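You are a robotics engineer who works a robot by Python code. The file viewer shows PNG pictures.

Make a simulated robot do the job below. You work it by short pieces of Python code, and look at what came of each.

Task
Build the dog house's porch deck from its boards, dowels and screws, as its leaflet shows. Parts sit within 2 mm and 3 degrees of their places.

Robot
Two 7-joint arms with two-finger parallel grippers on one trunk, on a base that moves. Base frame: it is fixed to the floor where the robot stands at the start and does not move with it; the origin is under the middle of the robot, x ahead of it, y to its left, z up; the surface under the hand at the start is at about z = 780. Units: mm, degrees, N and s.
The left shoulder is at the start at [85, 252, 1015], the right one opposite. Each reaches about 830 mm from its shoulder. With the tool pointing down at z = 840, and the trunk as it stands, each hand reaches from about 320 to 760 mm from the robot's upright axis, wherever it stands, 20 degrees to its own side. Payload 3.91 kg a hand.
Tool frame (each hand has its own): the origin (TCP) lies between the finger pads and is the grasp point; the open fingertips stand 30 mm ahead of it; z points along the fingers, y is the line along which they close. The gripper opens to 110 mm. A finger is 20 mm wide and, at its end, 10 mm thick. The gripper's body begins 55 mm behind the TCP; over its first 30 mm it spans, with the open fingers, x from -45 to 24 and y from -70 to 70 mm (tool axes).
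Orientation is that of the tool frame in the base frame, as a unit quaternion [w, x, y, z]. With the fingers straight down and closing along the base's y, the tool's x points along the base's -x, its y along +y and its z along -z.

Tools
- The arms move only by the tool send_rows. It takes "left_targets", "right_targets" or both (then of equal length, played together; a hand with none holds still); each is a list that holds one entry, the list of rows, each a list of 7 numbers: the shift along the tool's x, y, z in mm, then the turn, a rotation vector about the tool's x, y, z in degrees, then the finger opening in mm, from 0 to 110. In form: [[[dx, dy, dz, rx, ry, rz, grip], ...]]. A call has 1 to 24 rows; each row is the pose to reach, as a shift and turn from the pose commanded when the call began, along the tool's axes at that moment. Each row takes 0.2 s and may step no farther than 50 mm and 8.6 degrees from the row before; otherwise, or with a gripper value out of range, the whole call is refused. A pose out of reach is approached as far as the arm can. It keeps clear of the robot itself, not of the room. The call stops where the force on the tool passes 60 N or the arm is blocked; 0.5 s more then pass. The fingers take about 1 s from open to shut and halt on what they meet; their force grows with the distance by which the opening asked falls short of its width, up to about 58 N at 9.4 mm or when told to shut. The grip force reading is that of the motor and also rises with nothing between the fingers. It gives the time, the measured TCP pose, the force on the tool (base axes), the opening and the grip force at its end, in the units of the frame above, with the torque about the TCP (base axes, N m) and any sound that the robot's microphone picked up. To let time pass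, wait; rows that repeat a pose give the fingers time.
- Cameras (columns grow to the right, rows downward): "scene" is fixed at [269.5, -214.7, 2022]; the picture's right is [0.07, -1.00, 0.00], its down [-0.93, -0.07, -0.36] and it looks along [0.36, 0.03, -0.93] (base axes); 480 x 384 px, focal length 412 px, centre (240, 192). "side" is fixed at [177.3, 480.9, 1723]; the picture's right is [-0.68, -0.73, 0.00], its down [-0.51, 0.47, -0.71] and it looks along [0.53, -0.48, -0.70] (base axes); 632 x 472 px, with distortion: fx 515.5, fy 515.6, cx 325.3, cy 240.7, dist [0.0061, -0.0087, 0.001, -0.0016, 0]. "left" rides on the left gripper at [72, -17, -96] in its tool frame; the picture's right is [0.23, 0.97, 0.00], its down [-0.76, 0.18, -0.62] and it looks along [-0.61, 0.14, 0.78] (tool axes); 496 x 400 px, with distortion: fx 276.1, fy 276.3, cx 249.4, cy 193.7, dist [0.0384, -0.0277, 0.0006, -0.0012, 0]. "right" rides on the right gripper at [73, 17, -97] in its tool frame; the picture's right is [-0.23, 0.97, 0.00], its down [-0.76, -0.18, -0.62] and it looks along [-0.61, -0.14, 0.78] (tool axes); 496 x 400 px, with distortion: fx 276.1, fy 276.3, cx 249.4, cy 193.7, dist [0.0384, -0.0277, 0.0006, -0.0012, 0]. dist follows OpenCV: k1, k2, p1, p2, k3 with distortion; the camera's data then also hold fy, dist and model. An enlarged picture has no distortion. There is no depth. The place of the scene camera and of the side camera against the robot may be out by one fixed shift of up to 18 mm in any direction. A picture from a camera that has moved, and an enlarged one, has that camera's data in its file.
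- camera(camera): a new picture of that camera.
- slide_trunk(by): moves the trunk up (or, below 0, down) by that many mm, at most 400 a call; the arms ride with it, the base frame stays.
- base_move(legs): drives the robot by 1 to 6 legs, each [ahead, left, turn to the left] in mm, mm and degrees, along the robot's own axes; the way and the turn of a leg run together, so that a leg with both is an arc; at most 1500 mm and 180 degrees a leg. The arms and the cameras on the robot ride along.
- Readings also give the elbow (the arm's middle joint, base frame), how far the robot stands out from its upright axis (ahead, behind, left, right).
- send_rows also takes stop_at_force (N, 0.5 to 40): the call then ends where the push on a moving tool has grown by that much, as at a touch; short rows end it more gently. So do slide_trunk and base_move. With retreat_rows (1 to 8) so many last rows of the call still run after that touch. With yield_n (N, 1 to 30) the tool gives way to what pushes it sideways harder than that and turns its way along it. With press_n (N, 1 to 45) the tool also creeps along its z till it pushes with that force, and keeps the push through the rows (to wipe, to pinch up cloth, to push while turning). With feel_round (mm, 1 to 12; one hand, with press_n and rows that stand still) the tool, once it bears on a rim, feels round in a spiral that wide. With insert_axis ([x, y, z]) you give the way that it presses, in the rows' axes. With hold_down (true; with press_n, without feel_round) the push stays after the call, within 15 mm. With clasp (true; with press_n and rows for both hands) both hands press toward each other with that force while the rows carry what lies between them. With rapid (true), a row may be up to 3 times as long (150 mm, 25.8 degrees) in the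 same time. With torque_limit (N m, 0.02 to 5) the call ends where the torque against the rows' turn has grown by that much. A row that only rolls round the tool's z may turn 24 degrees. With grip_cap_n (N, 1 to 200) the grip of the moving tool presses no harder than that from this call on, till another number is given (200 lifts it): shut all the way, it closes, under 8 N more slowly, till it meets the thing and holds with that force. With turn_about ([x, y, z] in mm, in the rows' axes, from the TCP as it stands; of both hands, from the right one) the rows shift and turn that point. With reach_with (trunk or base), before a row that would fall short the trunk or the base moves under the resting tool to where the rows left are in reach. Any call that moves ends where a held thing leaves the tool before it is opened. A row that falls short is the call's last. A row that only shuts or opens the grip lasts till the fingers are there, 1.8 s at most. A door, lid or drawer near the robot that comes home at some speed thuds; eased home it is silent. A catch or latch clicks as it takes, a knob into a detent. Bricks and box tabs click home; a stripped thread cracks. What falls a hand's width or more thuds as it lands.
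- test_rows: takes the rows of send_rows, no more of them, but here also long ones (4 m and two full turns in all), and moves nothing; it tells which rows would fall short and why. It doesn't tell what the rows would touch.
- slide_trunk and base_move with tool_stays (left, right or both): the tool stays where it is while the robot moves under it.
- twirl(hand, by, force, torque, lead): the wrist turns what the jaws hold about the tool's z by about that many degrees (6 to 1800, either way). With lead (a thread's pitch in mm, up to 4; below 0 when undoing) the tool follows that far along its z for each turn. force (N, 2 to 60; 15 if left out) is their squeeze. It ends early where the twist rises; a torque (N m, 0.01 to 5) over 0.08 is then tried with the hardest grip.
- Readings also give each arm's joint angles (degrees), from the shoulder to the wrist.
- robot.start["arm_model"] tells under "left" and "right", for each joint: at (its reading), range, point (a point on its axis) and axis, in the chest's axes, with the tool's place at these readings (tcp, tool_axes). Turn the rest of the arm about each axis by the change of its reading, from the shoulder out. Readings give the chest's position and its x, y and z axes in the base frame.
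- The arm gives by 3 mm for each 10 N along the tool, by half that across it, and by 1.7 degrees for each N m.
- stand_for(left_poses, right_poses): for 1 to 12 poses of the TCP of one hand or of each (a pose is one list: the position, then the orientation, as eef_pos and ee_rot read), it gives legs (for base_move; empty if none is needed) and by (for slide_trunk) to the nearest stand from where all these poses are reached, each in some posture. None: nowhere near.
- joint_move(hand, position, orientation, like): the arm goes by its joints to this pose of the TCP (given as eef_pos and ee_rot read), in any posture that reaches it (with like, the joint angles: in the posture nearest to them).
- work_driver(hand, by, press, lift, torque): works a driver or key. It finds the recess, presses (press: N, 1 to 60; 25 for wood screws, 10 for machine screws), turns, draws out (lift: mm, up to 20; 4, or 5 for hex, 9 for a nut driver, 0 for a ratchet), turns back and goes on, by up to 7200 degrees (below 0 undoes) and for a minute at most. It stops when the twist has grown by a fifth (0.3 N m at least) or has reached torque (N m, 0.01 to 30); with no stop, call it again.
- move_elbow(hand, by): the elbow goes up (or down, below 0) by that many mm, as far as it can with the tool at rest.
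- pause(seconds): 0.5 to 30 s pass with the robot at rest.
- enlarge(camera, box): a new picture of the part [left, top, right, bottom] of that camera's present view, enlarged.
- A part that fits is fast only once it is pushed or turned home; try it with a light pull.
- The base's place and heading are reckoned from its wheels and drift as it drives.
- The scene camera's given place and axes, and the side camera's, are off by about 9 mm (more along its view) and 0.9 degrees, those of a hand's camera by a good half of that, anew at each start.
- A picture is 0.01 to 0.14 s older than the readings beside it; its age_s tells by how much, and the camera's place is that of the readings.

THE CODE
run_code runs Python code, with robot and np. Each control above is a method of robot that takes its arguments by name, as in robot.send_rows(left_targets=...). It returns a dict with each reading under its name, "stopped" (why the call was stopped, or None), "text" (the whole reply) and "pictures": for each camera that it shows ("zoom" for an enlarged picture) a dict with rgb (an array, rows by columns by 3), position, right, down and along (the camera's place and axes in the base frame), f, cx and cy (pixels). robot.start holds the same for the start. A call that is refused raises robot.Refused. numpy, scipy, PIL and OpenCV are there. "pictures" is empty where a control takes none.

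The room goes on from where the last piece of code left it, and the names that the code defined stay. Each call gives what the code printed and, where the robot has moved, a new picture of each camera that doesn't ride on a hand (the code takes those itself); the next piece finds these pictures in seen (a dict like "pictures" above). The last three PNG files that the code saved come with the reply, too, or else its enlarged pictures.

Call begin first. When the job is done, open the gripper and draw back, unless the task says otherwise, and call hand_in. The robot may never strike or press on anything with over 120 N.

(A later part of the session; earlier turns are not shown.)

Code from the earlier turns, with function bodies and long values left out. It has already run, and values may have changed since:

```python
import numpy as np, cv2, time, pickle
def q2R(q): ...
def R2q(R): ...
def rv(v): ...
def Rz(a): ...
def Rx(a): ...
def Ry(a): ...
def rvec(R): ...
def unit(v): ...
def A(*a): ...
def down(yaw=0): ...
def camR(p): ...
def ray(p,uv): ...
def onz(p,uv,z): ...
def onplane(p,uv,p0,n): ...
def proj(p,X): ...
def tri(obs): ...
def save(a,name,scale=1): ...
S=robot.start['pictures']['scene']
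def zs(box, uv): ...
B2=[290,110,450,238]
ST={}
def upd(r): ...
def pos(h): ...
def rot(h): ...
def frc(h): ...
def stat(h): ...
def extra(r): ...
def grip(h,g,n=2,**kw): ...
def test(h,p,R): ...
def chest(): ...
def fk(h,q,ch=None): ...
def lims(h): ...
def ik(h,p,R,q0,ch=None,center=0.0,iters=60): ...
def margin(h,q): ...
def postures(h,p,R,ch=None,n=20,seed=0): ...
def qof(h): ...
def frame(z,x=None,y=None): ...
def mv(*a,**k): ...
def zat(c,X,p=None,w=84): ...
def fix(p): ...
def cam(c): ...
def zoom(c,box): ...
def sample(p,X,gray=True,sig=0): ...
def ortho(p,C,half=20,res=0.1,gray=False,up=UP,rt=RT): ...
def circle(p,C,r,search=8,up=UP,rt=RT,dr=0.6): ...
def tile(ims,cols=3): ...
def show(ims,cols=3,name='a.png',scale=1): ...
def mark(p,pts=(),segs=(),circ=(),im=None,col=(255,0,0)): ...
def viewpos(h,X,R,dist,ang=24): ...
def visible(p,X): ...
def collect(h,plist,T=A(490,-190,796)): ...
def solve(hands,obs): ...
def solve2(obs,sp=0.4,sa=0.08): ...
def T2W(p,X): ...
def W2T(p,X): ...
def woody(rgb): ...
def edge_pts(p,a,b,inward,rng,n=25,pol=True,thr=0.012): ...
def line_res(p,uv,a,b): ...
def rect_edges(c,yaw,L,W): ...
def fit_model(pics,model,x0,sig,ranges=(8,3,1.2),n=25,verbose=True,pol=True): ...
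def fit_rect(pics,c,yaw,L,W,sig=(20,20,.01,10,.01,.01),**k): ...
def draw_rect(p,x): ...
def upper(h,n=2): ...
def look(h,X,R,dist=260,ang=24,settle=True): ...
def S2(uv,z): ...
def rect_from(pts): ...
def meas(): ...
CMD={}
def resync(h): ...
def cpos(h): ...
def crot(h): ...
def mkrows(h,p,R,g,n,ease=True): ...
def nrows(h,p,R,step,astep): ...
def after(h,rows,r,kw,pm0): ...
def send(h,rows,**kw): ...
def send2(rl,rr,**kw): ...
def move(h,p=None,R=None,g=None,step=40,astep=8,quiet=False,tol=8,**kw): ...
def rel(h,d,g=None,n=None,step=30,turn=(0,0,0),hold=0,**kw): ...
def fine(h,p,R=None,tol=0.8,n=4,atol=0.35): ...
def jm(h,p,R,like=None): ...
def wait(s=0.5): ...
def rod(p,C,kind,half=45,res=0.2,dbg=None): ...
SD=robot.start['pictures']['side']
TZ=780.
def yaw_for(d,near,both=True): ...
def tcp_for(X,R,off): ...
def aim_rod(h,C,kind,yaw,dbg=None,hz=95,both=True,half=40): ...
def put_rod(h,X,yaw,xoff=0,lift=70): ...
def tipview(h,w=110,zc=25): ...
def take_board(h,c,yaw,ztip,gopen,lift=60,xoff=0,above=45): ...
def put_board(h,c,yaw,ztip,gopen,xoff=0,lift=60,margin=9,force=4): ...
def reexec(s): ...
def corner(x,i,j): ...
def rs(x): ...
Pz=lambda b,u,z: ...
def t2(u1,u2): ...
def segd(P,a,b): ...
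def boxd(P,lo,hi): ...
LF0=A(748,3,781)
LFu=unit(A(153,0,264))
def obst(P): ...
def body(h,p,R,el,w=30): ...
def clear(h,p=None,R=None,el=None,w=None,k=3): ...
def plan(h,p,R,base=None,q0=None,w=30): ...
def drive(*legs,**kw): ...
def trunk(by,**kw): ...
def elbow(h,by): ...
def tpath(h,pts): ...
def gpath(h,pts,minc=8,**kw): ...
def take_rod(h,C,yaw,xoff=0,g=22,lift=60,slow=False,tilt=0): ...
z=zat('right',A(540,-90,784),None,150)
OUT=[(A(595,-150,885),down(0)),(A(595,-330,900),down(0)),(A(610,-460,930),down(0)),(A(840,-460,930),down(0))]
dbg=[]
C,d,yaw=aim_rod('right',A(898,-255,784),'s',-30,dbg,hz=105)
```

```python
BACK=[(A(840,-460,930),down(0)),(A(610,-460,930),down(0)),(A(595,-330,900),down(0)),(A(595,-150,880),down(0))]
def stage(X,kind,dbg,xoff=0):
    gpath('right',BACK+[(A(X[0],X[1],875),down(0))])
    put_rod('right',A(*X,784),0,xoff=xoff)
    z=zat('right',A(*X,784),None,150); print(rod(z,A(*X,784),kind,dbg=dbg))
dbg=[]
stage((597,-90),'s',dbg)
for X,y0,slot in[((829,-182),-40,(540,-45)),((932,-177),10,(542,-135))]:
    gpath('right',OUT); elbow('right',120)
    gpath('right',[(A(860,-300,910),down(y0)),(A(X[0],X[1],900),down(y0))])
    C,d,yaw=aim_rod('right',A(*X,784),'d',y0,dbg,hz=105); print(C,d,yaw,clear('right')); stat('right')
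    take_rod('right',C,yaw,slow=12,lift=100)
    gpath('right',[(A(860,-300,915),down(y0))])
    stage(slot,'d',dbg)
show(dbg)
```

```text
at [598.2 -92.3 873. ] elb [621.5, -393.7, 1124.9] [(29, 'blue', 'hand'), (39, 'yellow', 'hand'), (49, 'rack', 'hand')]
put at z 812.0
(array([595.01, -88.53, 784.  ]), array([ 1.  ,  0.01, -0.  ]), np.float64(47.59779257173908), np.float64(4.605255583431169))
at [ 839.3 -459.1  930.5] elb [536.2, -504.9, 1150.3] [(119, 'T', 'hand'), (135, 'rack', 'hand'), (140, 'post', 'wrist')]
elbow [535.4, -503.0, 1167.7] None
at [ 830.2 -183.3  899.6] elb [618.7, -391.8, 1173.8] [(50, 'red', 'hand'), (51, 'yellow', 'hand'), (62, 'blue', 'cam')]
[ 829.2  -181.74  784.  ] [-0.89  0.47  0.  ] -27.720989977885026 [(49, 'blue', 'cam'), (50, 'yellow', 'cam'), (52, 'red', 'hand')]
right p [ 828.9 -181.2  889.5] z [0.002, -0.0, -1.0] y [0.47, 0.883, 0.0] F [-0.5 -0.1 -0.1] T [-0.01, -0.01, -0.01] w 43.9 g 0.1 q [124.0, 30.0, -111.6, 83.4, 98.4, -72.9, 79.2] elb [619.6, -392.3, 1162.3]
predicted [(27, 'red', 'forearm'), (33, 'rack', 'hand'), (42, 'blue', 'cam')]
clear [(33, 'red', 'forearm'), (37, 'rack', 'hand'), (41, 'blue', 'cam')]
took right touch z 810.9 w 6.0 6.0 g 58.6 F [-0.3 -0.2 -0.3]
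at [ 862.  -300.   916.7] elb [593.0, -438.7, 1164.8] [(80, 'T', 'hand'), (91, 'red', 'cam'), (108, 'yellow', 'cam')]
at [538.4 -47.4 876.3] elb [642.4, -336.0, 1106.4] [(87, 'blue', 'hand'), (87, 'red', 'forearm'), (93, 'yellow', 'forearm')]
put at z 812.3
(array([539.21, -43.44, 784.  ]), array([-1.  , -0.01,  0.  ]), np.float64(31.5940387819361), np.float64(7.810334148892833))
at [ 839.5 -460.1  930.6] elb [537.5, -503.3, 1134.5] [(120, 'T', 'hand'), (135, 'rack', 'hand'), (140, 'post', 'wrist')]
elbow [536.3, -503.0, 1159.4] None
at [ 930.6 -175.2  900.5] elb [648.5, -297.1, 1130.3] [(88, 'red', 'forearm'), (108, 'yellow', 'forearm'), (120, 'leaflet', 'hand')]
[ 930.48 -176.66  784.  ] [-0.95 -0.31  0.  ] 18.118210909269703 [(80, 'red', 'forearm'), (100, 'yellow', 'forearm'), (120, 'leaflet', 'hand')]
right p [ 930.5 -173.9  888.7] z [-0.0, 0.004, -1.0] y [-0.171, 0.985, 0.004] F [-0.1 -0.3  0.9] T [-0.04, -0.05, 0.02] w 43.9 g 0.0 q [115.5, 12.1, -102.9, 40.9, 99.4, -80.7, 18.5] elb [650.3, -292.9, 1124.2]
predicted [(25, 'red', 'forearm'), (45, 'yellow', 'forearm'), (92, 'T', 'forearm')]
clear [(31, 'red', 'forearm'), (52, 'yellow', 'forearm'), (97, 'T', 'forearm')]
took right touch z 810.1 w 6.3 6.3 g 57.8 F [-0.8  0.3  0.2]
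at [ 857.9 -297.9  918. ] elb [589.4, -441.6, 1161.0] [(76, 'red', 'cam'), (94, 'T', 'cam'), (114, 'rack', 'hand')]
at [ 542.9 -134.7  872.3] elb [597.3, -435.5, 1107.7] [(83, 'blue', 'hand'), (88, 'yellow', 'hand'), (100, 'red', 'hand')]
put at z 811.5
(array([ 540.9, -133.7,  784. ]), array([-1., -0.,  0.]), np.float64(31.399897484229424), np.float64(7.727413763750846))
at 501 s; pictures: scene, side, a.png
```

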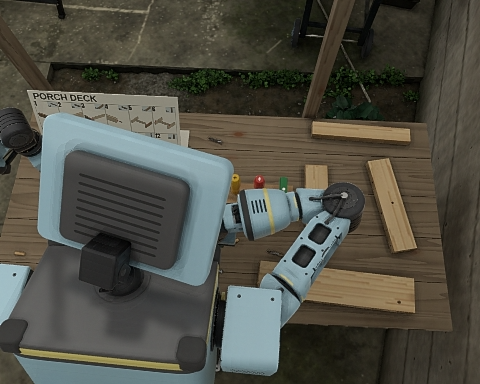

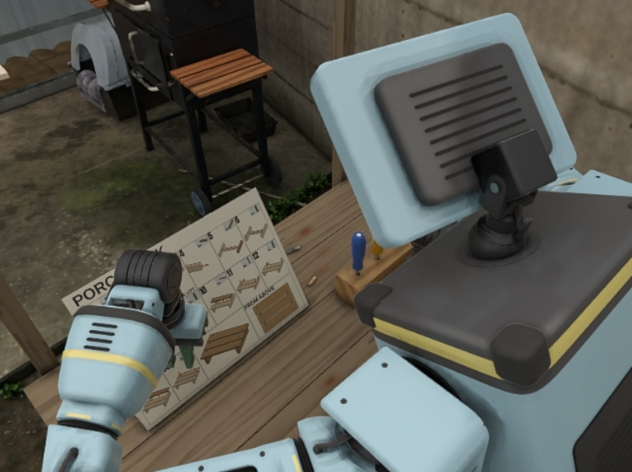

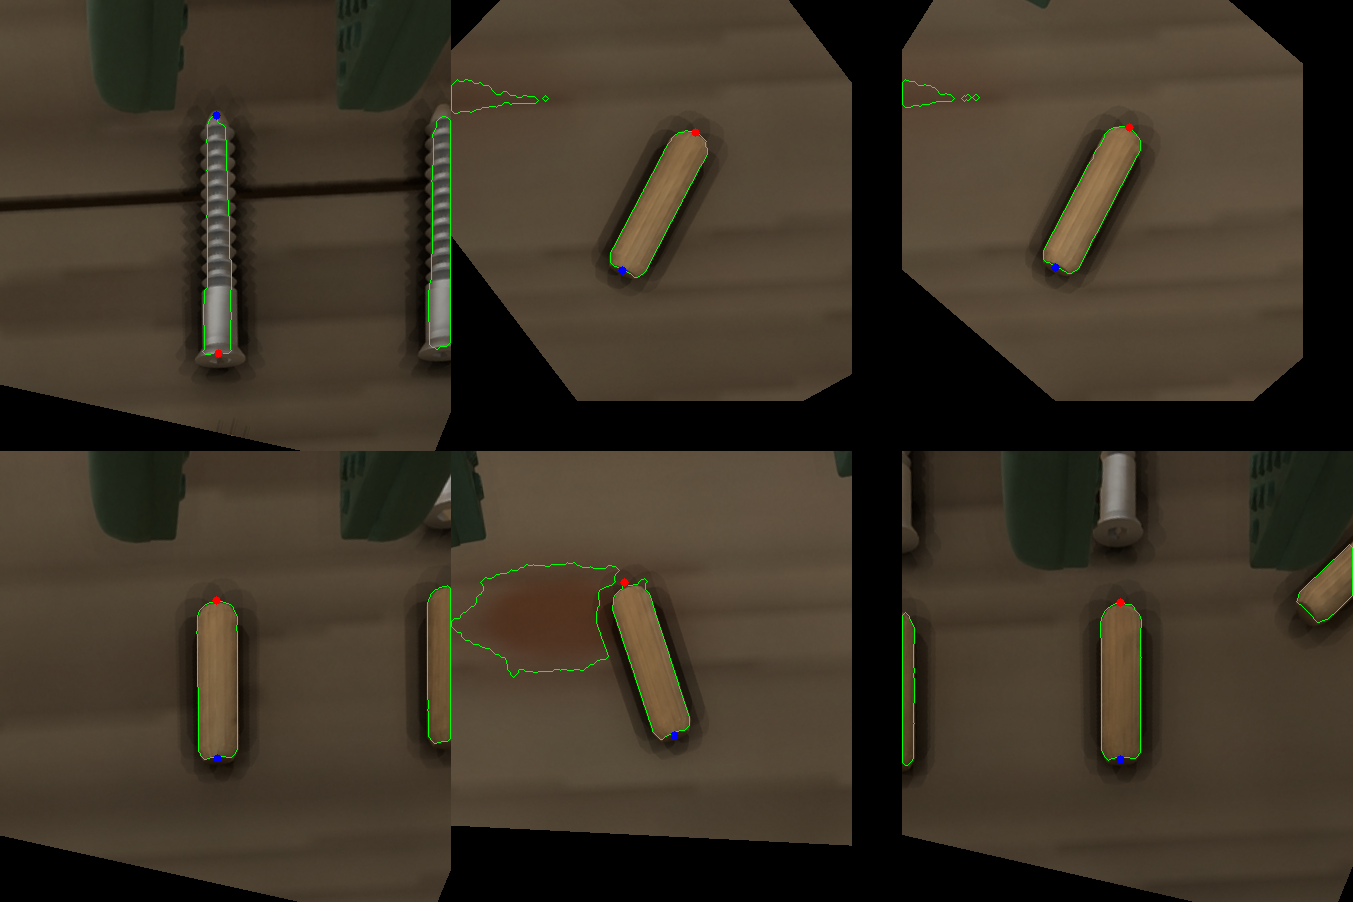

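```python
dbg=[]
gpath('right',OUT); elbow('right',120)
gpath('right',[(A(870,-300,915),down(70)),(A(905,-110,900),down(80))]); elbow('right',60)
C,d,yaw=aim_rod('right',A(909,-83,784),'s',80,dbg,hz=105); print(C,d,yaw,clear('right')); stat('right')
a=cam('right'); dbg.append(a)
z=zat('right',A(795,-53,784),a,110); print(rod(z,A(795,-53,784),'d',dbg=dbg))
dbg.append(mark(a,segs=[(LF0,LF0+300*LFu),(LF0,A(941,12,781))]))
take_rod('right',C,yaw,xoff=-4,slow=10,lift=100)
gpath('right',[(A(880,-200,915),down(80)),(A(860,-300,915),down(60))])
stage((597,-45),'s',dbg,xoff=-4)
show(dbg)
```

```text
at [ 842.8 -459.2  929.4] elb [540.1, -503.2, 1141.2] [(121, 'T', 'hand'), (136, 'rack', 'hand'), (137, 'post', 'wrist')]
elbow [541.4, -500.1, 1163.5] None
at [ 902.8 -109.8  899.7] elb [650.1, -278.8, 1133.4] [(58, 'leaflet', 'hand'), (87, 'red', 'forearm'), (94, 'yellow', 'forearm')]
elbow [647.4, -248.1, 1191.6] None
[907.77 -81.72 784.  ] [0.23 0.97 0.  ] 76.63895871146885 [(29, 'leaflet', 'hand'), (106, 'yellow', 'forearm'), (116, 'blue', 'forearm')]
right p [907.8 -80.9 889.2] z [0.002, 0.001, -1.0] y [-0.984, 0.176, -0.001] F [ 0.3  0.4 -0.1] T [-0.01, 0.02, 0.0] w 43.9 g 0.0 q [124.4, -0.2, -130.7, 43.4, 127.1, -69.9, -45.9] elb [649.2, -229.0, 1168.2]
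(array([792.81, -52.85, 784.  ]), array([ 0.29, -0.96,  0.  ]), np.float64(31.6541111018324), np.float64(7.612281362911223))
predicted [(32, 'leaflet', 'hand'), (44, 'yellow', 'forearm'), (59, 'blue', 'forearm')]
clear [(32, 'leaflet', 'hand'), (47, 'yellow', 'forearm'), (60, 'red', 'forearm')]
took right touch z 809.2 w 5.2 5.2 g 58.2 F [ 0.1 -0.1 -0.1]
at [ 860.2 -301.6  913.6] elb [594.4, -433.8, 1192.5] [(70, 'T', 'hand'), (80, 'red', 'hand'), (107, 'rack', 'hand')]
at [598.9 -45.5 873.9] elb [642.0, -331.2, 1167.6] [(27, 'blue', 'hand'), (49, 'rack', 'hand'), (61, 'yellow', 'hand')]
put at z 809.4
(array([597.91, -43.38, 784.  ]), array([ 1.  ,  0.01, -0.  ]), np.float64(48.59937852818946), np.float64(4.313635407465158))
at 546 s; pictures: scene, side, a.png
```

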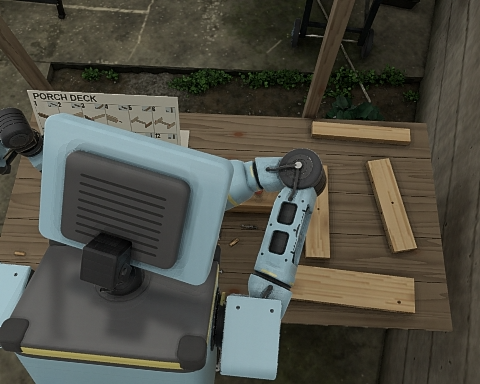

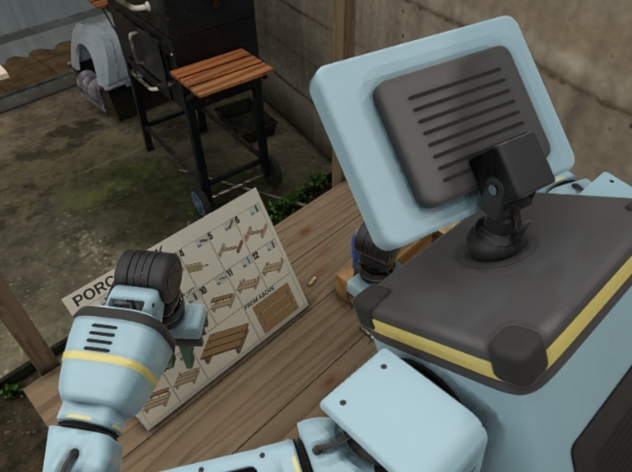

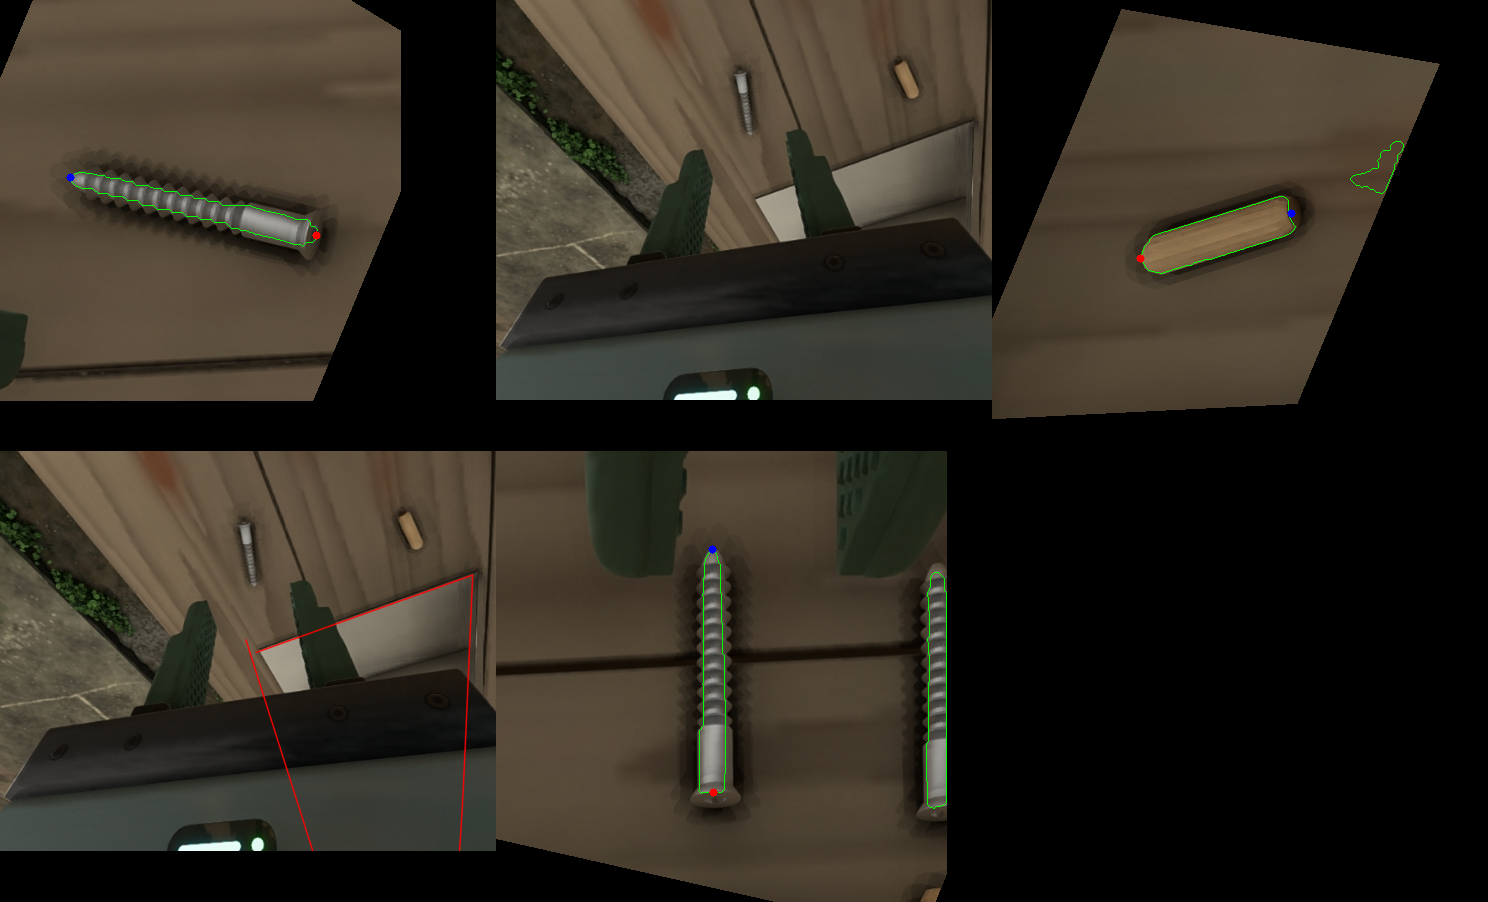

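```python
gpath('right',OUT); elbow('right',120)
gpath('right',[(A(870,-300,915),down(70)),(A(840,-120,915),down(95))]); elbow('right',80)
q=qof('right')
for yaw in(90,98,106):
    for tilt in(0,-6,-12):
        for xo in(0,-8):
            R=down(yaw)@Ry(tilt); P=tcp_for(A(793,-53,781),R,[xo,0,30])
            qq,e,el=ik('right',P,R,q); print(yaw,tilt,xo,clear('right',P,R,el,22,4),'| up',clear('right',P+A(0,0,70),R,el+A(0,0,20),22,2))
```

```text
at [ 839.2 -461.9  930.8] elb [535.1, -504.0, 1156.2] [(121, 'T', 'hand'), (136, 'rack', 'hand'), (141, 'post', 'wrist')]
elbow [535.5, -505.5, 1155.3] None
at [ 839.9 -116.5  916.7] elb [638.0, -345.5, 1150.7] [(56, 'blue', 'hand'), (60, 'yellow', 'hand'), (69, 'leaflet', 'hand')]
elbow [635.8, -337.3, 1180.0] None
90 0 0 [(8, 'leaflet', 'hand'), (14, 'rack', 'hand'), (20, 'blue', 'hand'), (27, 'yellow', 'forearm')] | up [(10, 'leaflet', 'hand'), (20, 'blue', 'hand')]
90 0 -8 [(14, 'rack', 'hand'), (15, 'blue', 'hand'), (16, 'leaflet', 'hand'), (25, 'yellow', 'forearm')] | up [(15, 'blue', 'hand'), (18, 'leaflet', 'hand')]
90 -6 0 [(11, 'rack', 'hand'), (13, 'blue', 'hand'), (20, 'leaflet', 'hand'), (20, 'yellow', 'forearm')] | up [(13, 'blue', 'hand'), (23, 'leaflet', 'hand')]
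90 -6 -8 [(10, 'blue', 'hand'), (10, 'rack', 'hand'), (19, 'yellow', 'forearm'), (28, 'leaflet', 'hand')] | up [(10, 'blue', 'hand'), (23, 'rack', 'hand')]
90 -12 0 [(7, 'rack', 'hand'), (9, 'blue', 'hand'), (12, 'yellow', 'forearm'), (25, 'red', 'forearm')] | up [(9, 'blue', 'hand'), (24, 'rack', 'hand')]
90 -12 -8 [(5, 'rack', 'hand'), (9, 'blue', 'hand'), (10, 'yellow', 'forearm'), (22, 'red', 'forearm')] | up [(9, 'blue', 'hand'), (22, 'rack', 'hand')]
98 0 0 [(3, 'leaflet', 'hand'), (14, 'rack', 'hand'), (17, 'blue', 'hand'), (26, 'yellow', 'forearm')] | up [(5, 'leaflet', 'hand'), (17, 'blue', 'hand')]
98 0 -8 [(10, 'leaflet', 'hand'), (14, 'rack', 'hand'), (15, 'blue', 'hand'), (25, 'yellow', 'forearm')] | up [(13, 'leaflet', 'hand'), (15, 'blue', 'hand')]
98 -6 0 [(11, 'rack', 'hand'), (15, 'blue', 'hand'), (17, 'leaflet', 'hand'), (20, 'yellow', 'forearm')] | up [(15, 'blue', 'hand'), (16, 'leaflet', 'hand')]
98 -6 -8 [(10, 'rack', 'hand'), (15, 'blue', 'hand'), (19, 'yellow', 'forearm'), (25, 'leaflet', 'hand')] | up [(15, 'blue', 'hand'), (24, 'leaflet', 'hand')]
98 -12 0 [(7, 'rack', 'hand'), (15, 'yellow', 'forearm'), (16, 'blue', 'hand'), (24, 'red', 'forearm')] | up [(15, 'blue', 'hand'), (25, 'leaflet', 'hand')]
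98 -12 -8 [(5, 'rack', 'hand'), (13, 'yellow', 'forearm'), (15, 'blue', 'hand'), (21, 'red', 'forearm')] | up [(15, 'blue', 'hand'), (24, 'rack', 'hand')]
106 0 0 [(-1, 'leaflet', 'hand'), (14, 'rack', 'hand'), (19, 'blue', 'hand'), (26, 'yellow', 'forearm')] | up [(-1, 'leaflet', 'hand'), (19, 'blue', 'hand')]
106 0 -8 [(3, 'leaflet', 'hand'), (14, 'rack', 'hand'), (20, 'blue', 'hand'), (25, 'yellow', 'forearm')] | up [(5, 'leaflet', 'hand'), (20, 'blue', 'hand')]
106 -6 0 [(10, 'leaflet', 'hand'), (11, 'rack', 'hand'), (20, 'blue', 'hand'), (20, 'yellow', 'forearm')] | up [(7, 'leaflet', 'hand'), (20, 'blue', 'hand')]
106 -6 -8 [(10, 'rack', 'hand'), (18, 'leaflet', 'hand'), (19, 'blue', 'hand'), (19, 'yellow', 'forearm')] | up [(15, 'leaflet', 'hand'), (19, 'blue', 'hand')]
106 -12 0 [(7, 'rack', 'hand'), (16, 'yellow', 'forearm'), (19, 'blue', 'hand'), (23, 'leaflet', 'hand')] | up [(16, 'leaflet', 'hand'), (19, 'blue', 'hand')]
106 -12 -8 [(5, 'rack', 'hand'), (17, 'yellow', 'forearm'), (20, 'blue', 'hand'), (21, 'red', 'forearm')] | up [(19, 'blue', 'hand'), (24, 'leaflet', 'hand')]
at 560 s; pictures: scene, side
```

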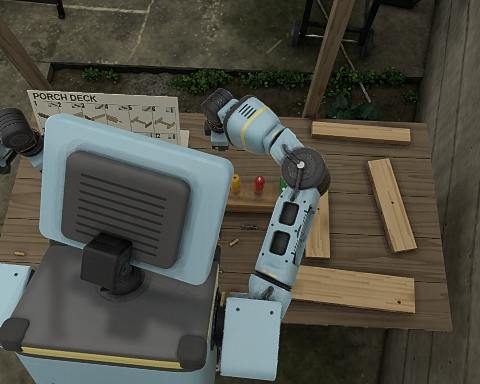

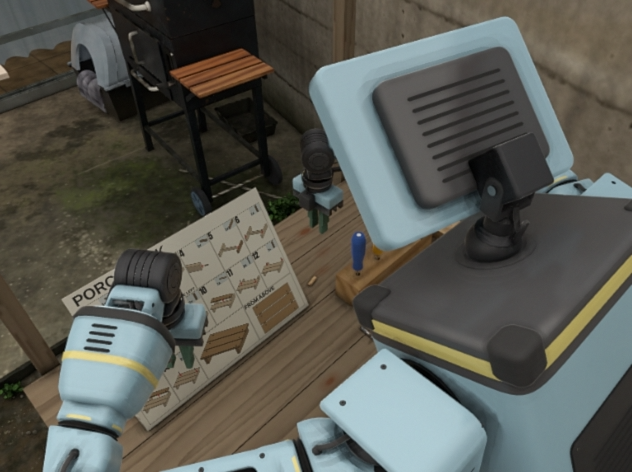

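```python
R=down(96)@Ry(-3); P_=tcp_for(A(793,-53,781),R,[-7,0,30])
gpath('right',[(A(805,-85,900),R)],step=20); wait()
dbg=[]; z=zat('right',A(793,-53,784),None,130); b=rod(z,A(793,-53,784),'d',dbg=dbg); print(b)
gpath('right',[(P_+A(0,0,75),R)],step=10); 
dbg.append(zoom('side',[270,170,400,330]))
take_rod('right',b[0],96,xoff=-7,g=24,slow=9,lift=70,tilt=-3)
dbg.append(tipview('right'))
gpath('right',[(A(835,-120,915),down(95)),(A(870,-300,915),down(70))],step=20)
stage((540,0),'d',dbg,xoff=-7)
show(dbg)
```

```text
at [803.8 -84.3 900.2] elb [638.4, -339.2, 1173.0] [(23, 'blue', 'hand'), (41, 'leaflet', 'hand'), (48, 'rack', 'hand')]
(array([792.31, -53.02, 784.  ]), array([ 0.29, -0.96, -0.  ]), np.float64(29.702994831685842), np.float64(6.824901029297803))
at [790.8 -62.1 884.4] elb [642.9, -323.7, 1174.5] [(12, 'blue', 'hand'), (20, 'leaflet', 'hand'), (28, 'rack', 'hand')]
predicted [(12, 'rack', 'hand'), (13, 'blue', 'hand'), (18, 'leaflet', 'hand')]
clear [(13, 'blue', 'hand'), (16, 'rack', 'hand'), (19, 'leaflet', 'hand')]
took right touch z 810.2 w 6.0 6.0 g 57.9 F [-0.1 -0.3 -0.4]
at [ 873.4 -299.9  915.4] elb [599.6, -431.7, 1165.8] [(78, 'T', 'hand'), (94, 'red', 'hand'), (112, 'post', 'hand')]
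at [540.5   0.2 873.7] elb [651.6, -285.6, 1106.7] [(77, 'red', 'elbow'), (83, 'yellow', 'forearm'), (88, 'blue', 'forearm')]
put at z 812.0
(array([539.  ,   2.46, 784.  ]), array([-1.,  0.,  0.]), np.float64(31.621976140429524), np.float64(7.556769979801591))
at 596 s; pictures: scene, side, a.png
```

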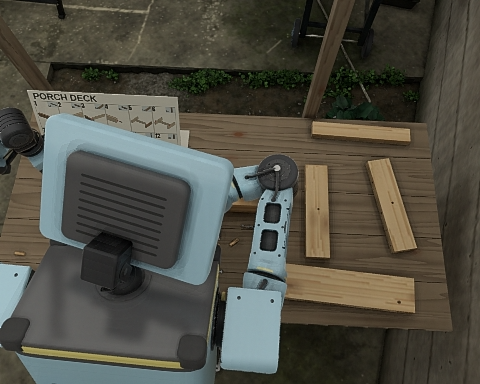

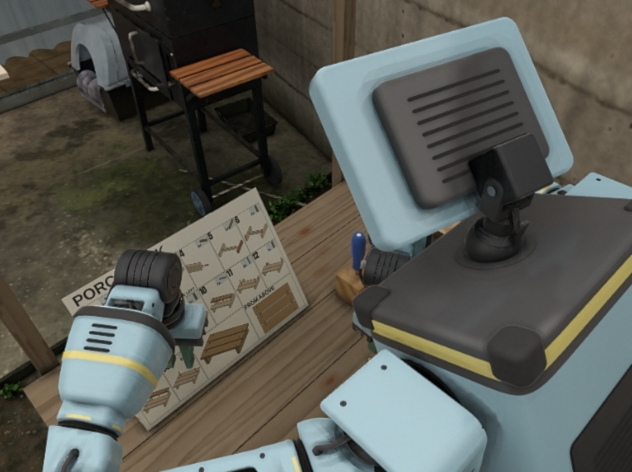

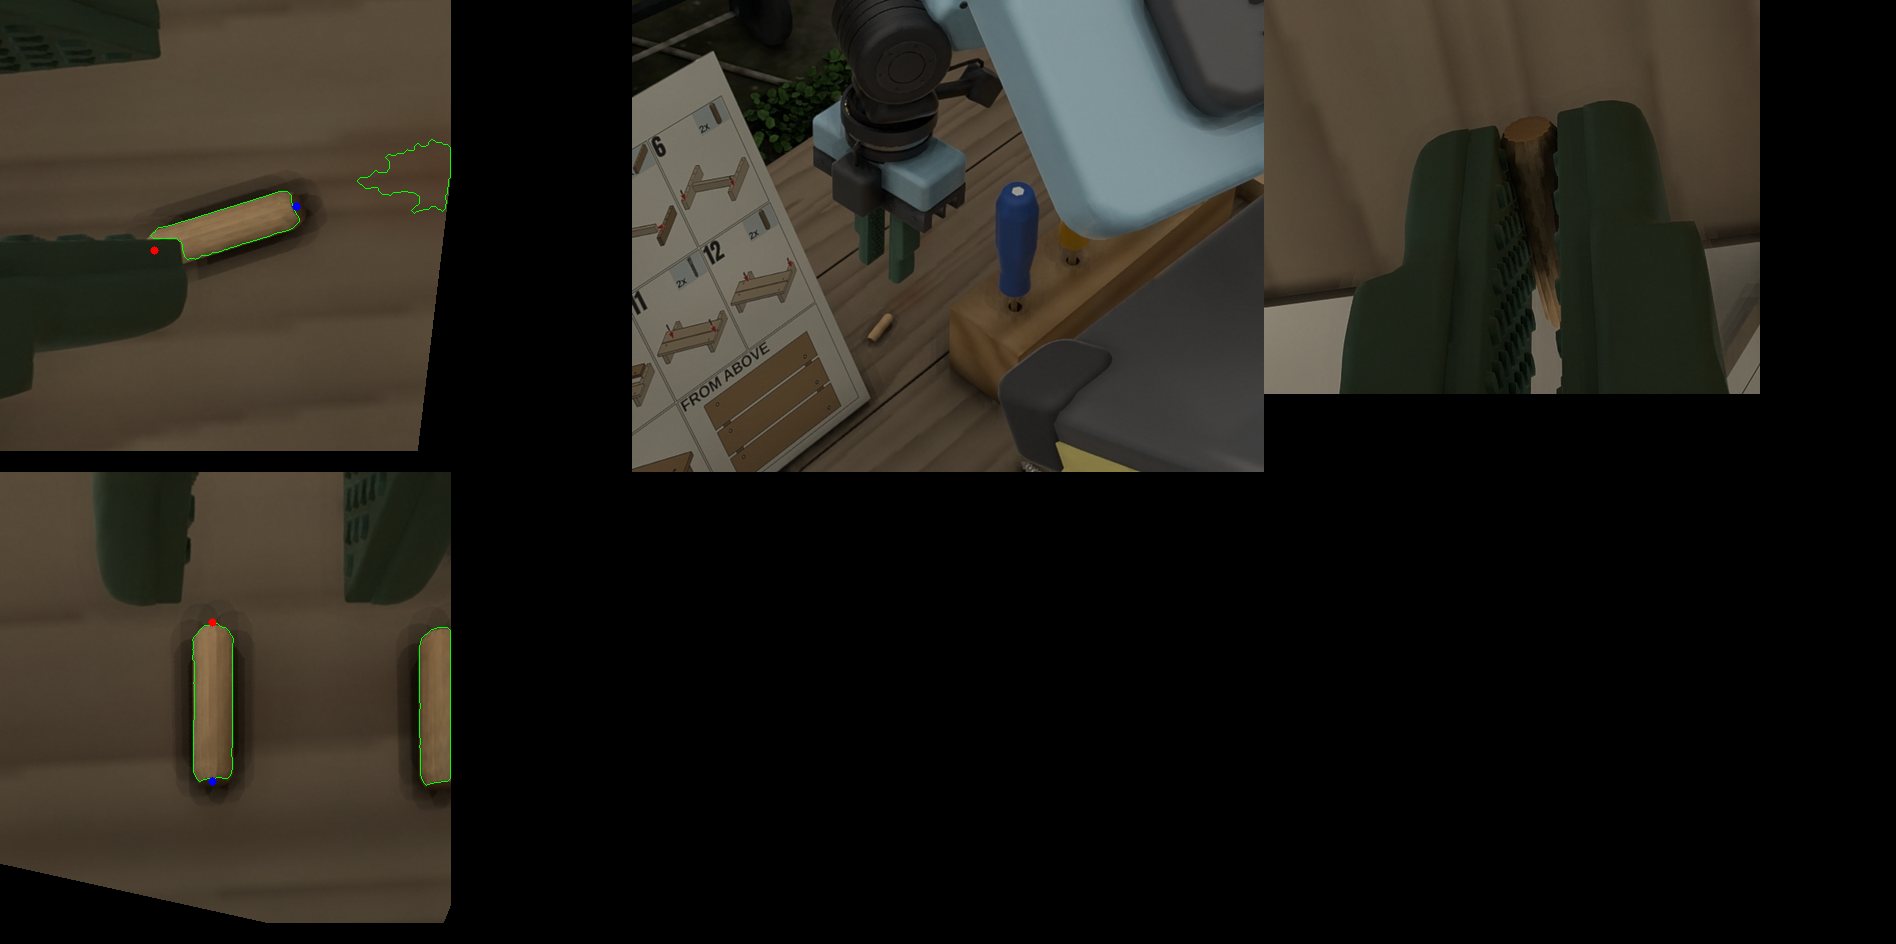

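```python
gpath('right',[(A(595,-100,885),down(0)),(A(595,-330,900),down(0)),(A(640,-460,960),down(0))])
mv('right',A(700,-430,1040),down(30),g=110)
mv('left',A(600,400,1000),down(-45))
drive([-20,-190,0],[0,0,15]); stat('right'); stat('left'); print(clear('right'),clear('left'))
gc=rect_from([Pz(B2,u,810) for u in [(542,143),(100,108),(102,52),(540,86)]]); print(gc)
R=Ry(-20)@down(10)
print(tpath('right',[(viewpos('right',gc[0],R,340),R)]))
look('right',gc[0],R,340); stat('right'); print(clear('right'))
pr=upper('right')
xc=fit_rect(pr,*gc,sig=(20,20,.01,10,20,20))
show([draw_rect(p,xc) for p in pr],2,scale=1.5)
```

```text
at [ 642.3 -460.3  960.8] elb [359.4, -583.0, 1138.9] [(114, 'T', 'hand'), (128, 'rack', 'hand'), (142, 'red', 'hand')]
base [232.9, -190.6, 15.0] stopped None 
right p [ 777.1 -492.5 1041.1] z [-0.001, 0.002, -1.0] y [-0.707, 0.707, 0.002] F [-0.7 -0.1  0.2] T [-0.04, -0.01, 0.02] w 109.9 g 0.1 q [126.8, 74.9, -85.4, 106.3, 96.7, -102.9, 2.6] elb [553.3, -690.9, 1157.6]
left p [465.2 282.9 999.3] z [0.003, -0.003, -1.0] y [0.497, 0.868, -0.001] F [ 0.3 -0.4 -0.2] T [-0.01, 0.02, 0.02] w 20.5 g 0.1 q [108.2, 88.1, -70.6, 130.6, 96.9, -98.2, -2.2] elb [181.2, 399.4, 1142.0]
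[(158, 'T', 'hand'), (174, 'wall', 'elbow'), (190, 'red', 'hand')] [(300, 'leaflet', 'hand'), (371, 'blue', 'hand'), (387, 'rack', 'hand')]
(array([ 976.52, -565.9 ,  810.  ]), np.float64(90.60373541996383), np.float64(325.22348995916803), np.float64(47.75845346358201))
ok
right p [ 842.6 -564.6  985.9] z [0.338, 0.0, -0.941] y [-0.166, 0.984, -0.059] F [-0.7 -0.7  0.2] T [0.01, 0.0, 0.03] w 109.9 g 0.0 q [118.1, 83.8, -86.6, 104.1, 79.6, -78.4, 26.2] elb [512.2, -716.6, 1139.8]
[(141, 'wall', 'elbow'), (196, 'T', 'hand'), (196, 'post', 'hand')]
fit [ 974.59 -566.29  810.     90.61  321.71   47.46] n [27, 25, 18, 25] med 0.03
at 609 s; pictures: scene, side, a.png
```

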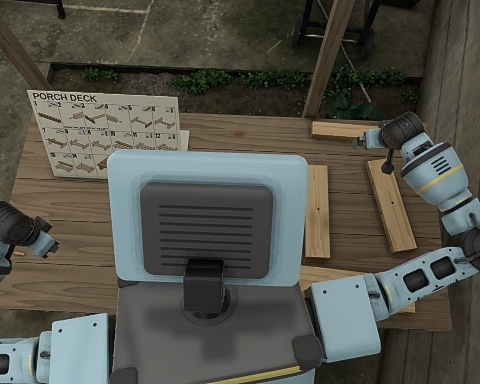

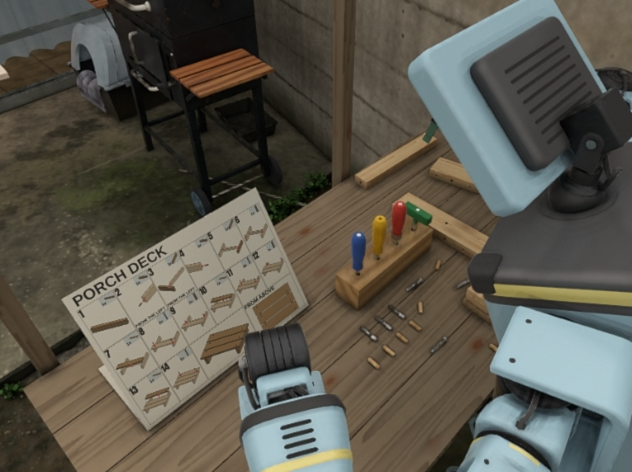

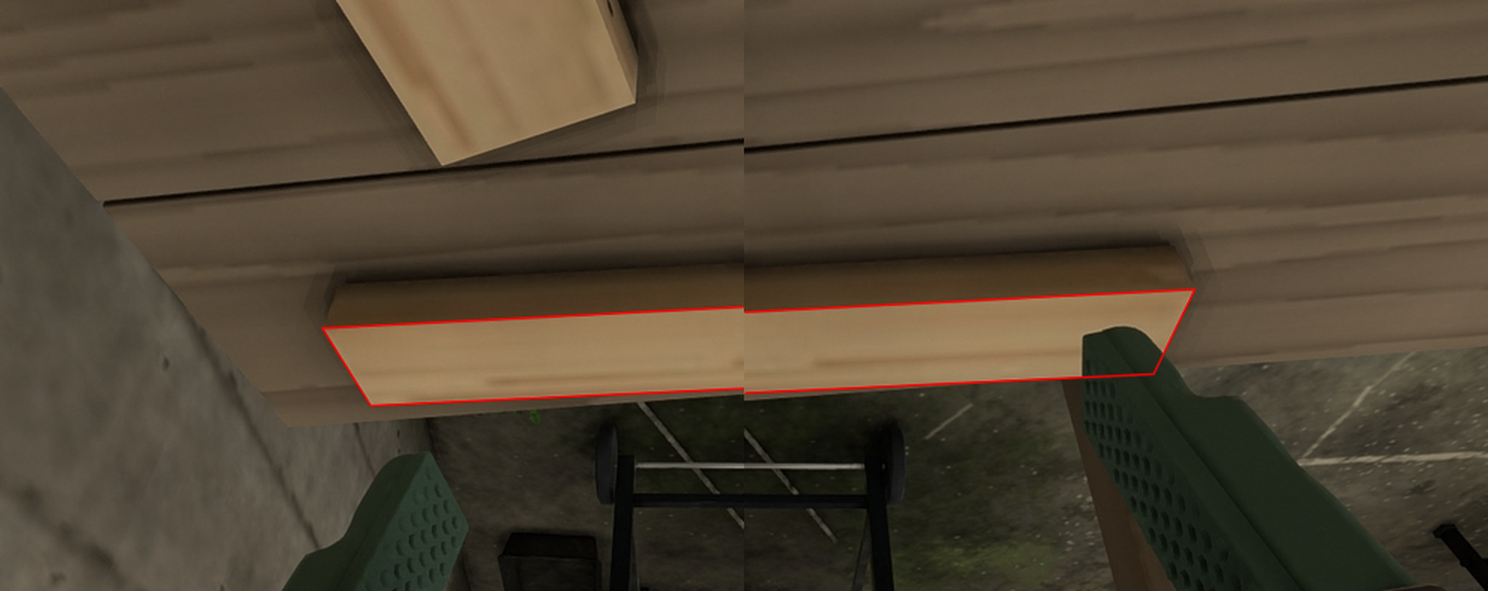

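```python
R=down(90.6); Pt=tcp_for(A(974.6,-566.3,814),R,[55,0,0]); print(Pt)
print(tpath('right',[(Pt+A(-30,0,110),R),(Pt+A(0,0,70),R),(Pt,R)]))
print(plan('right',Pt,R,w=70))
print('post',onz(pr[1],A(1064-744,380)/1.5,780), tri([(S,(313,112)),(SD,(346,180))]))
```

```text
[ 972.27 -511.32  814.  ]
ok
(array([ 99.,  39., -74.,  33.,  79., -81., -82.]), np.float64(0.0), array([ 669., -527., 1059.]), [(32, 'post', 'hand'), (179, 'T', 'forearm'), (195, 'rack', 'hand')])
post [1030.99 -430.1   780.  ] (array([1059.74, -412.06,  760.02]), array([7.13, 7.13]))
at 609 s; pictures: scene, side
```

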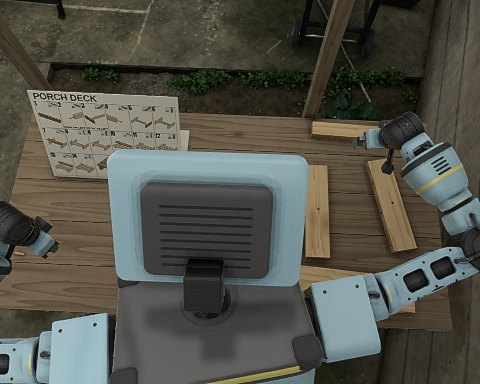

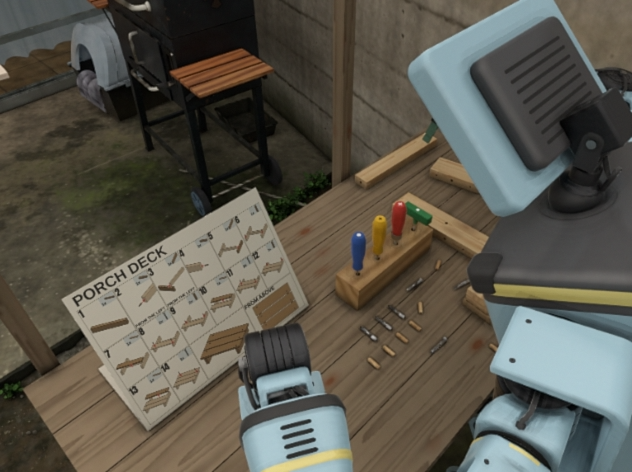

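```python
gpath('right',[(A(900,-540,930),down(80))],g=70)
take_board('right',A(974.6,-566.3,811),90.6,784,70,lift=70,xoff=55)
z=cam('right')
gpath('right',[(A(800,-520,930),down(90))],step=25)
gpath('right',[(A(680,-520,960),down(15))],step=25,astep=5); stat('right')
show([z,cam('right')])
```

```text
at [ 899.9 -540.8  930.1] elb [611.7, -643.0, 1132.3] [(105, 'post', 'hand'), (199, 'T', 'hand'), (210, 'rack', 'hand')]
right p [ 971.1 -512.3  837.8] z [-0.003, 0.003, -1.0] y [-1.0, -0.008, 0.003] F [ 0.7 -0.4  0.3] T [0.01, 0.01, 0.04] w 70.2 g 0.0 q [105.9, 41.5, -89.7, 37.3, 90.7, -79.4, -79.5] elb [671.9, -541.1, 1083.4]
Traceback (most recent call last):
  File "code52", line 3, in <module>
    take_board('right',A(974.6,-566.3,811),90.6,784,70,lift=70,xoff=55)
    ~~~~~~~~~~^^^^^^^^^^^^^^^^^^^^^^^^^^^^^^^^^^^^^^^^^^^^^^^^^^^^^^^^^
  File "code28", line 6, in take_board
    if r['stopped']: stat(h); raise RuntimeError('touched on the way down')
                              ^^^^^^^^^^^^^^^^^^^^^^^^^^^^^^^^^^^^^^^^^^^^^
RuntimeError: touched on the way down
at 616 s; pictures: scene, side
```

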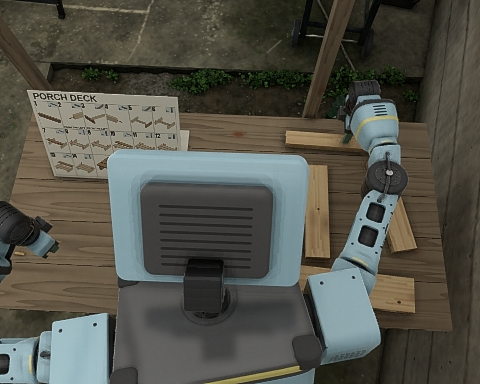

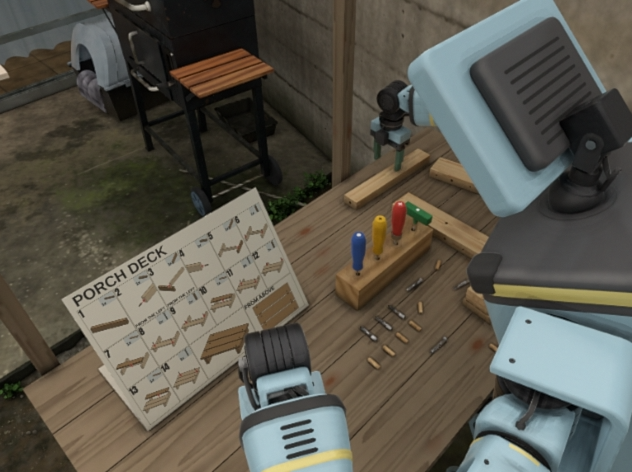

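```python
rel('right',A(0,0,60),step=15)
R=Ry(-15)@down(10)
sc=seen['scene']; sc['hand']='scene'; fix(sc)
print(onz(sc,(287,131),810),onz(sc,(286,141),810))
look('right',A(940,-480,810),R,340); print(clear('right'))
pr=upper('right')
xc=fit_rect(pr,A(938,-482,810),90.6,321.7,47.5,sig=(20,20,.01,10,.5,.5),ranges=(20,8,3,1.2))
show([draw_rect(p,xc) for p in pr],2,scale=1.5)
```

```text
[ 953.94 -319.14  810.  ] [ 916.18 -317.96  810.  ]
[(137, 'T', 'hand'), (163, 'rack', 'hand'), (176, 'wall', 'elbow')]
fit [ 932.68 -480.47  810.     90.97  321.88   47.5 ] n [28, 25, 25, 25] med 0.02
at 621 s; pictures: scene, side, a.png
```

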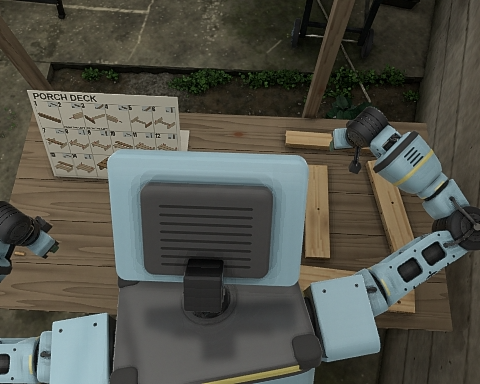

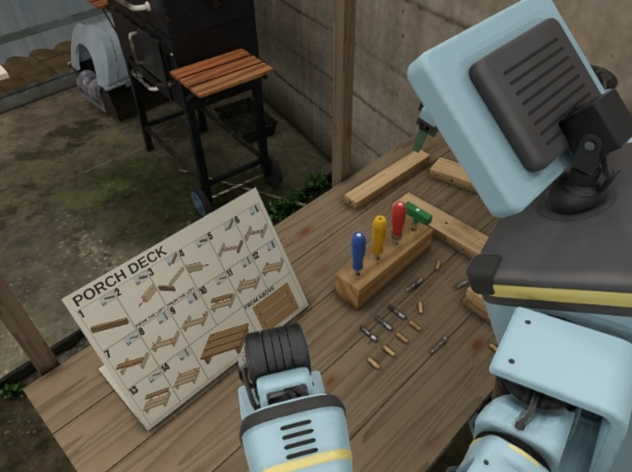

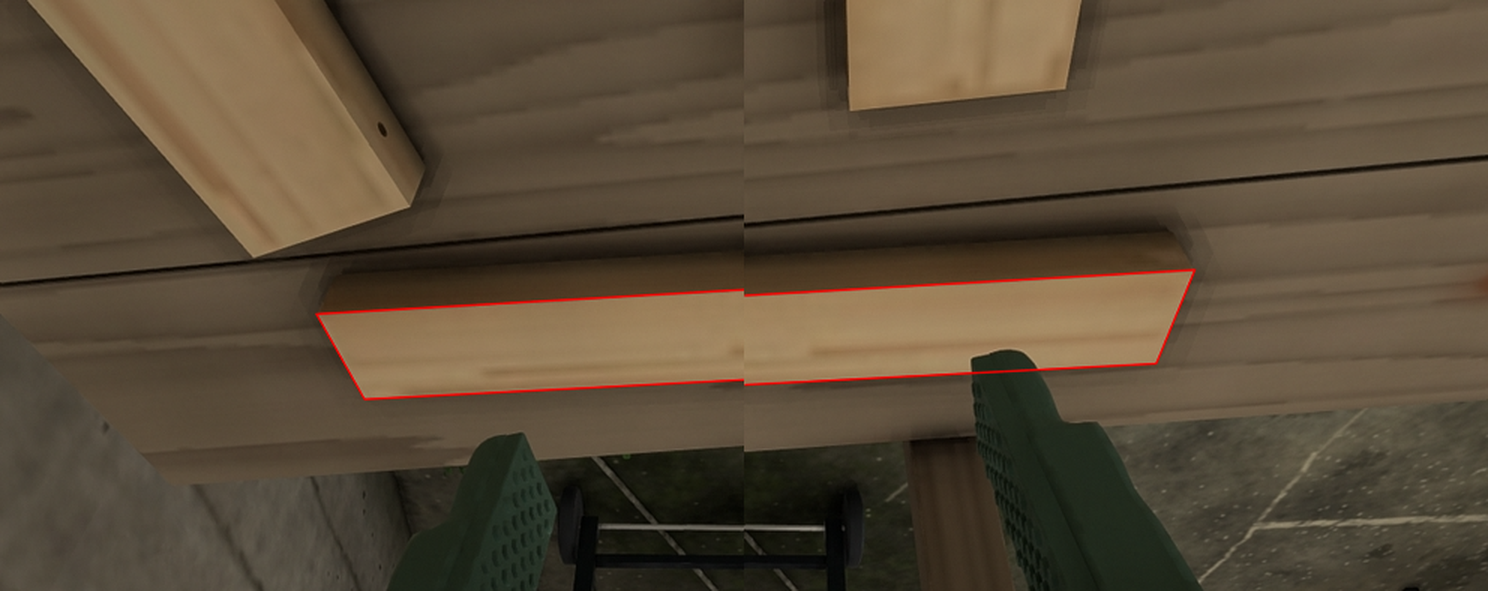

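```python
R=down(91); Pt=tcp_for(A(932.7,-480.5,811),R,[55,0,0])
gpath('right',[(A(890,-470,930),down(80)),(Pt+A(0,0,75),R)],g=70); wait()
u=upper('right',1); x=fit_rect(u,xc[:3],*xc[3:],sig=(20,.5,.01,10,.01,.01),ranges=(8,3,1.2))
assert np.linalg.norm(x[:2]-xc[:2])<5
take_board('right',A(x[0],x[1],811),x[3],784,70,lift=70,xoff=55)
z=cam('right')
gpath('right',[(A(800,-520,930),down(90))],step=25)
gpath('right',[(A(680,-520,960),down(15))],step=25,astep=5); stat('right')
show([draw_rect(u[0],x),z,cam('right')])
```

```text
at [ 927.7 -421.   882.6] elb [658.8, -569.2, 1106.4] [(36, 'post', 'hand'), (128, 'T', 'hand'), (143, 'rack', 'hand')]
fit [ 933.92 -483.03  810.     91.04  321.88   47.5 ] n [13, 14, 25, 0] med 0.04
gripped w 47.6 F [-0.8 -0.6  0.1] [ 932.6 -429.9  814.5]
lifted w 47.6 F [ 0.6  0.  -1.7] T [0.09, 0.03, 0.04]
at [ 801.3 -520.9  931.2] elb [548.8, -698.3, 1128.0] [(166, 'T', 'hand'), (166, 'wall', 'elbow'), (176, 'post', 'hand')]
at [ 678.4 -519.3  960.8] elb [460.1, -741.3, 1139.7] [(107, 'wall', 'elbow'), (152, 'T', 'hand'), (178, 'rack', 'hand')]
right p [ 678.4 -519.3  960.8] z [0.002, 0.002, -1.0] y [-0.262, 0.965, 0.002] F [ 0.4  0.4 -2.2] T [0.06, -0.15, -0.02] w 47.6 g 58.0 q [108.7, 93.3, -79.4, 128.6, 92.0, -91.5, 35.5] elb [460.1, -741.3, 1139.7]
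at 641 s; pictures: scene, side, a.png
```

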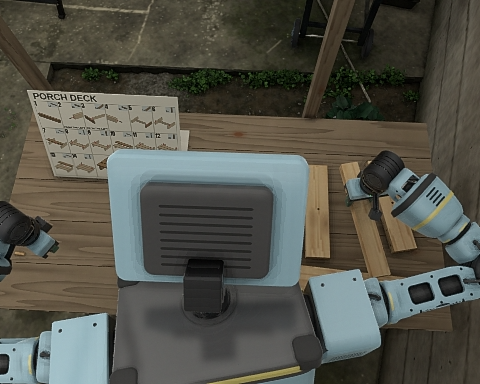

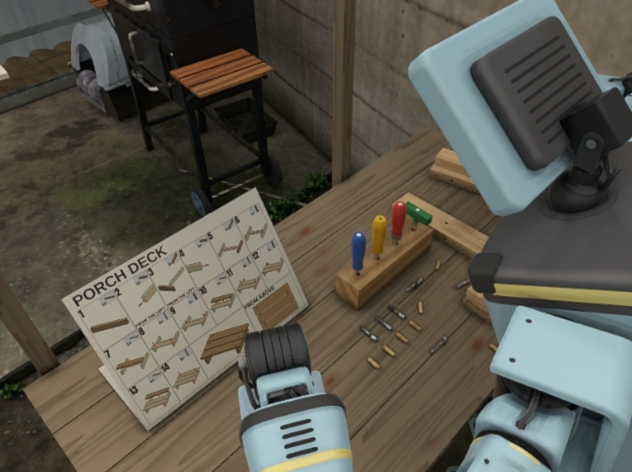

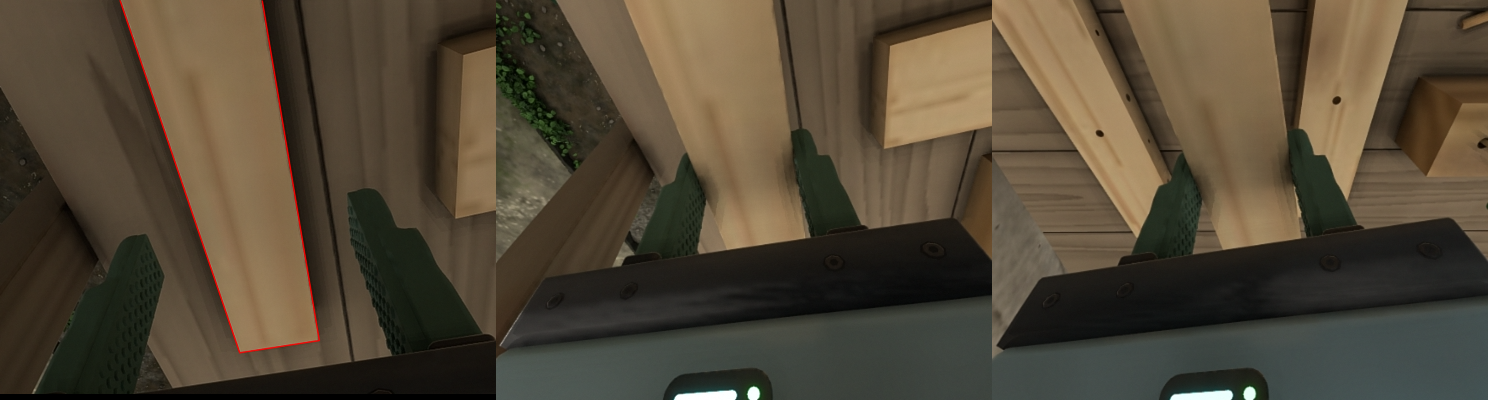

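```python
def goto(x,y,hd=0):
    bx,by,bh=ST['robot x, y, heading']; d=Rz(-bh)@A(x-bx,y-by,0); legs=[]
    if np.linalg.norm(d)>3: legs.append([d[0],d[1],0])
    if abs(hd-bh)>0.7: legs.append([0,0,hd-bh])
    if legs: drive(*legs)
mv('right',A(680,-500,1000),down(15),step=20)
goto(30,20,0); goto(30,230,0); stat('right'); stat('left'); print(ST['chest position'])
```

```text
base [27.8, 18.5, 1.6] stopped None 
base [27.4, 230.3, -0.2] stopped None 
right p [ 374.7 -180.3 1001.1] z [-0.004, -0.006, -1.0] y [0.016, 1.0, -0.006] F [ 0.9  0.6 -2.1] T [-0.02, -0.1, -0.02] w 47.6 g 58.0 q [111.8, 89.1, -74.0, 128.7, 96.8, -99.0, 40.7] elb [125.1, -349.8, 1141.7]
left p [377.6 630.6 998.8] z [0.001, -0.003, -1.0] y [0.712, 0.702, -0.001] F [ 0.1 -0.1  0.7] T [-0.01, 0.0, -0.02] w 20.5 g 0.2 q [108.1, 88.1, -70.7, 130.5, 96.8, -98.1, -2.2] elb [138.5, 814.9, 1140.6]
[74.4, 233.9, 1146.1]
at 649 s; pictures: scene, side
```

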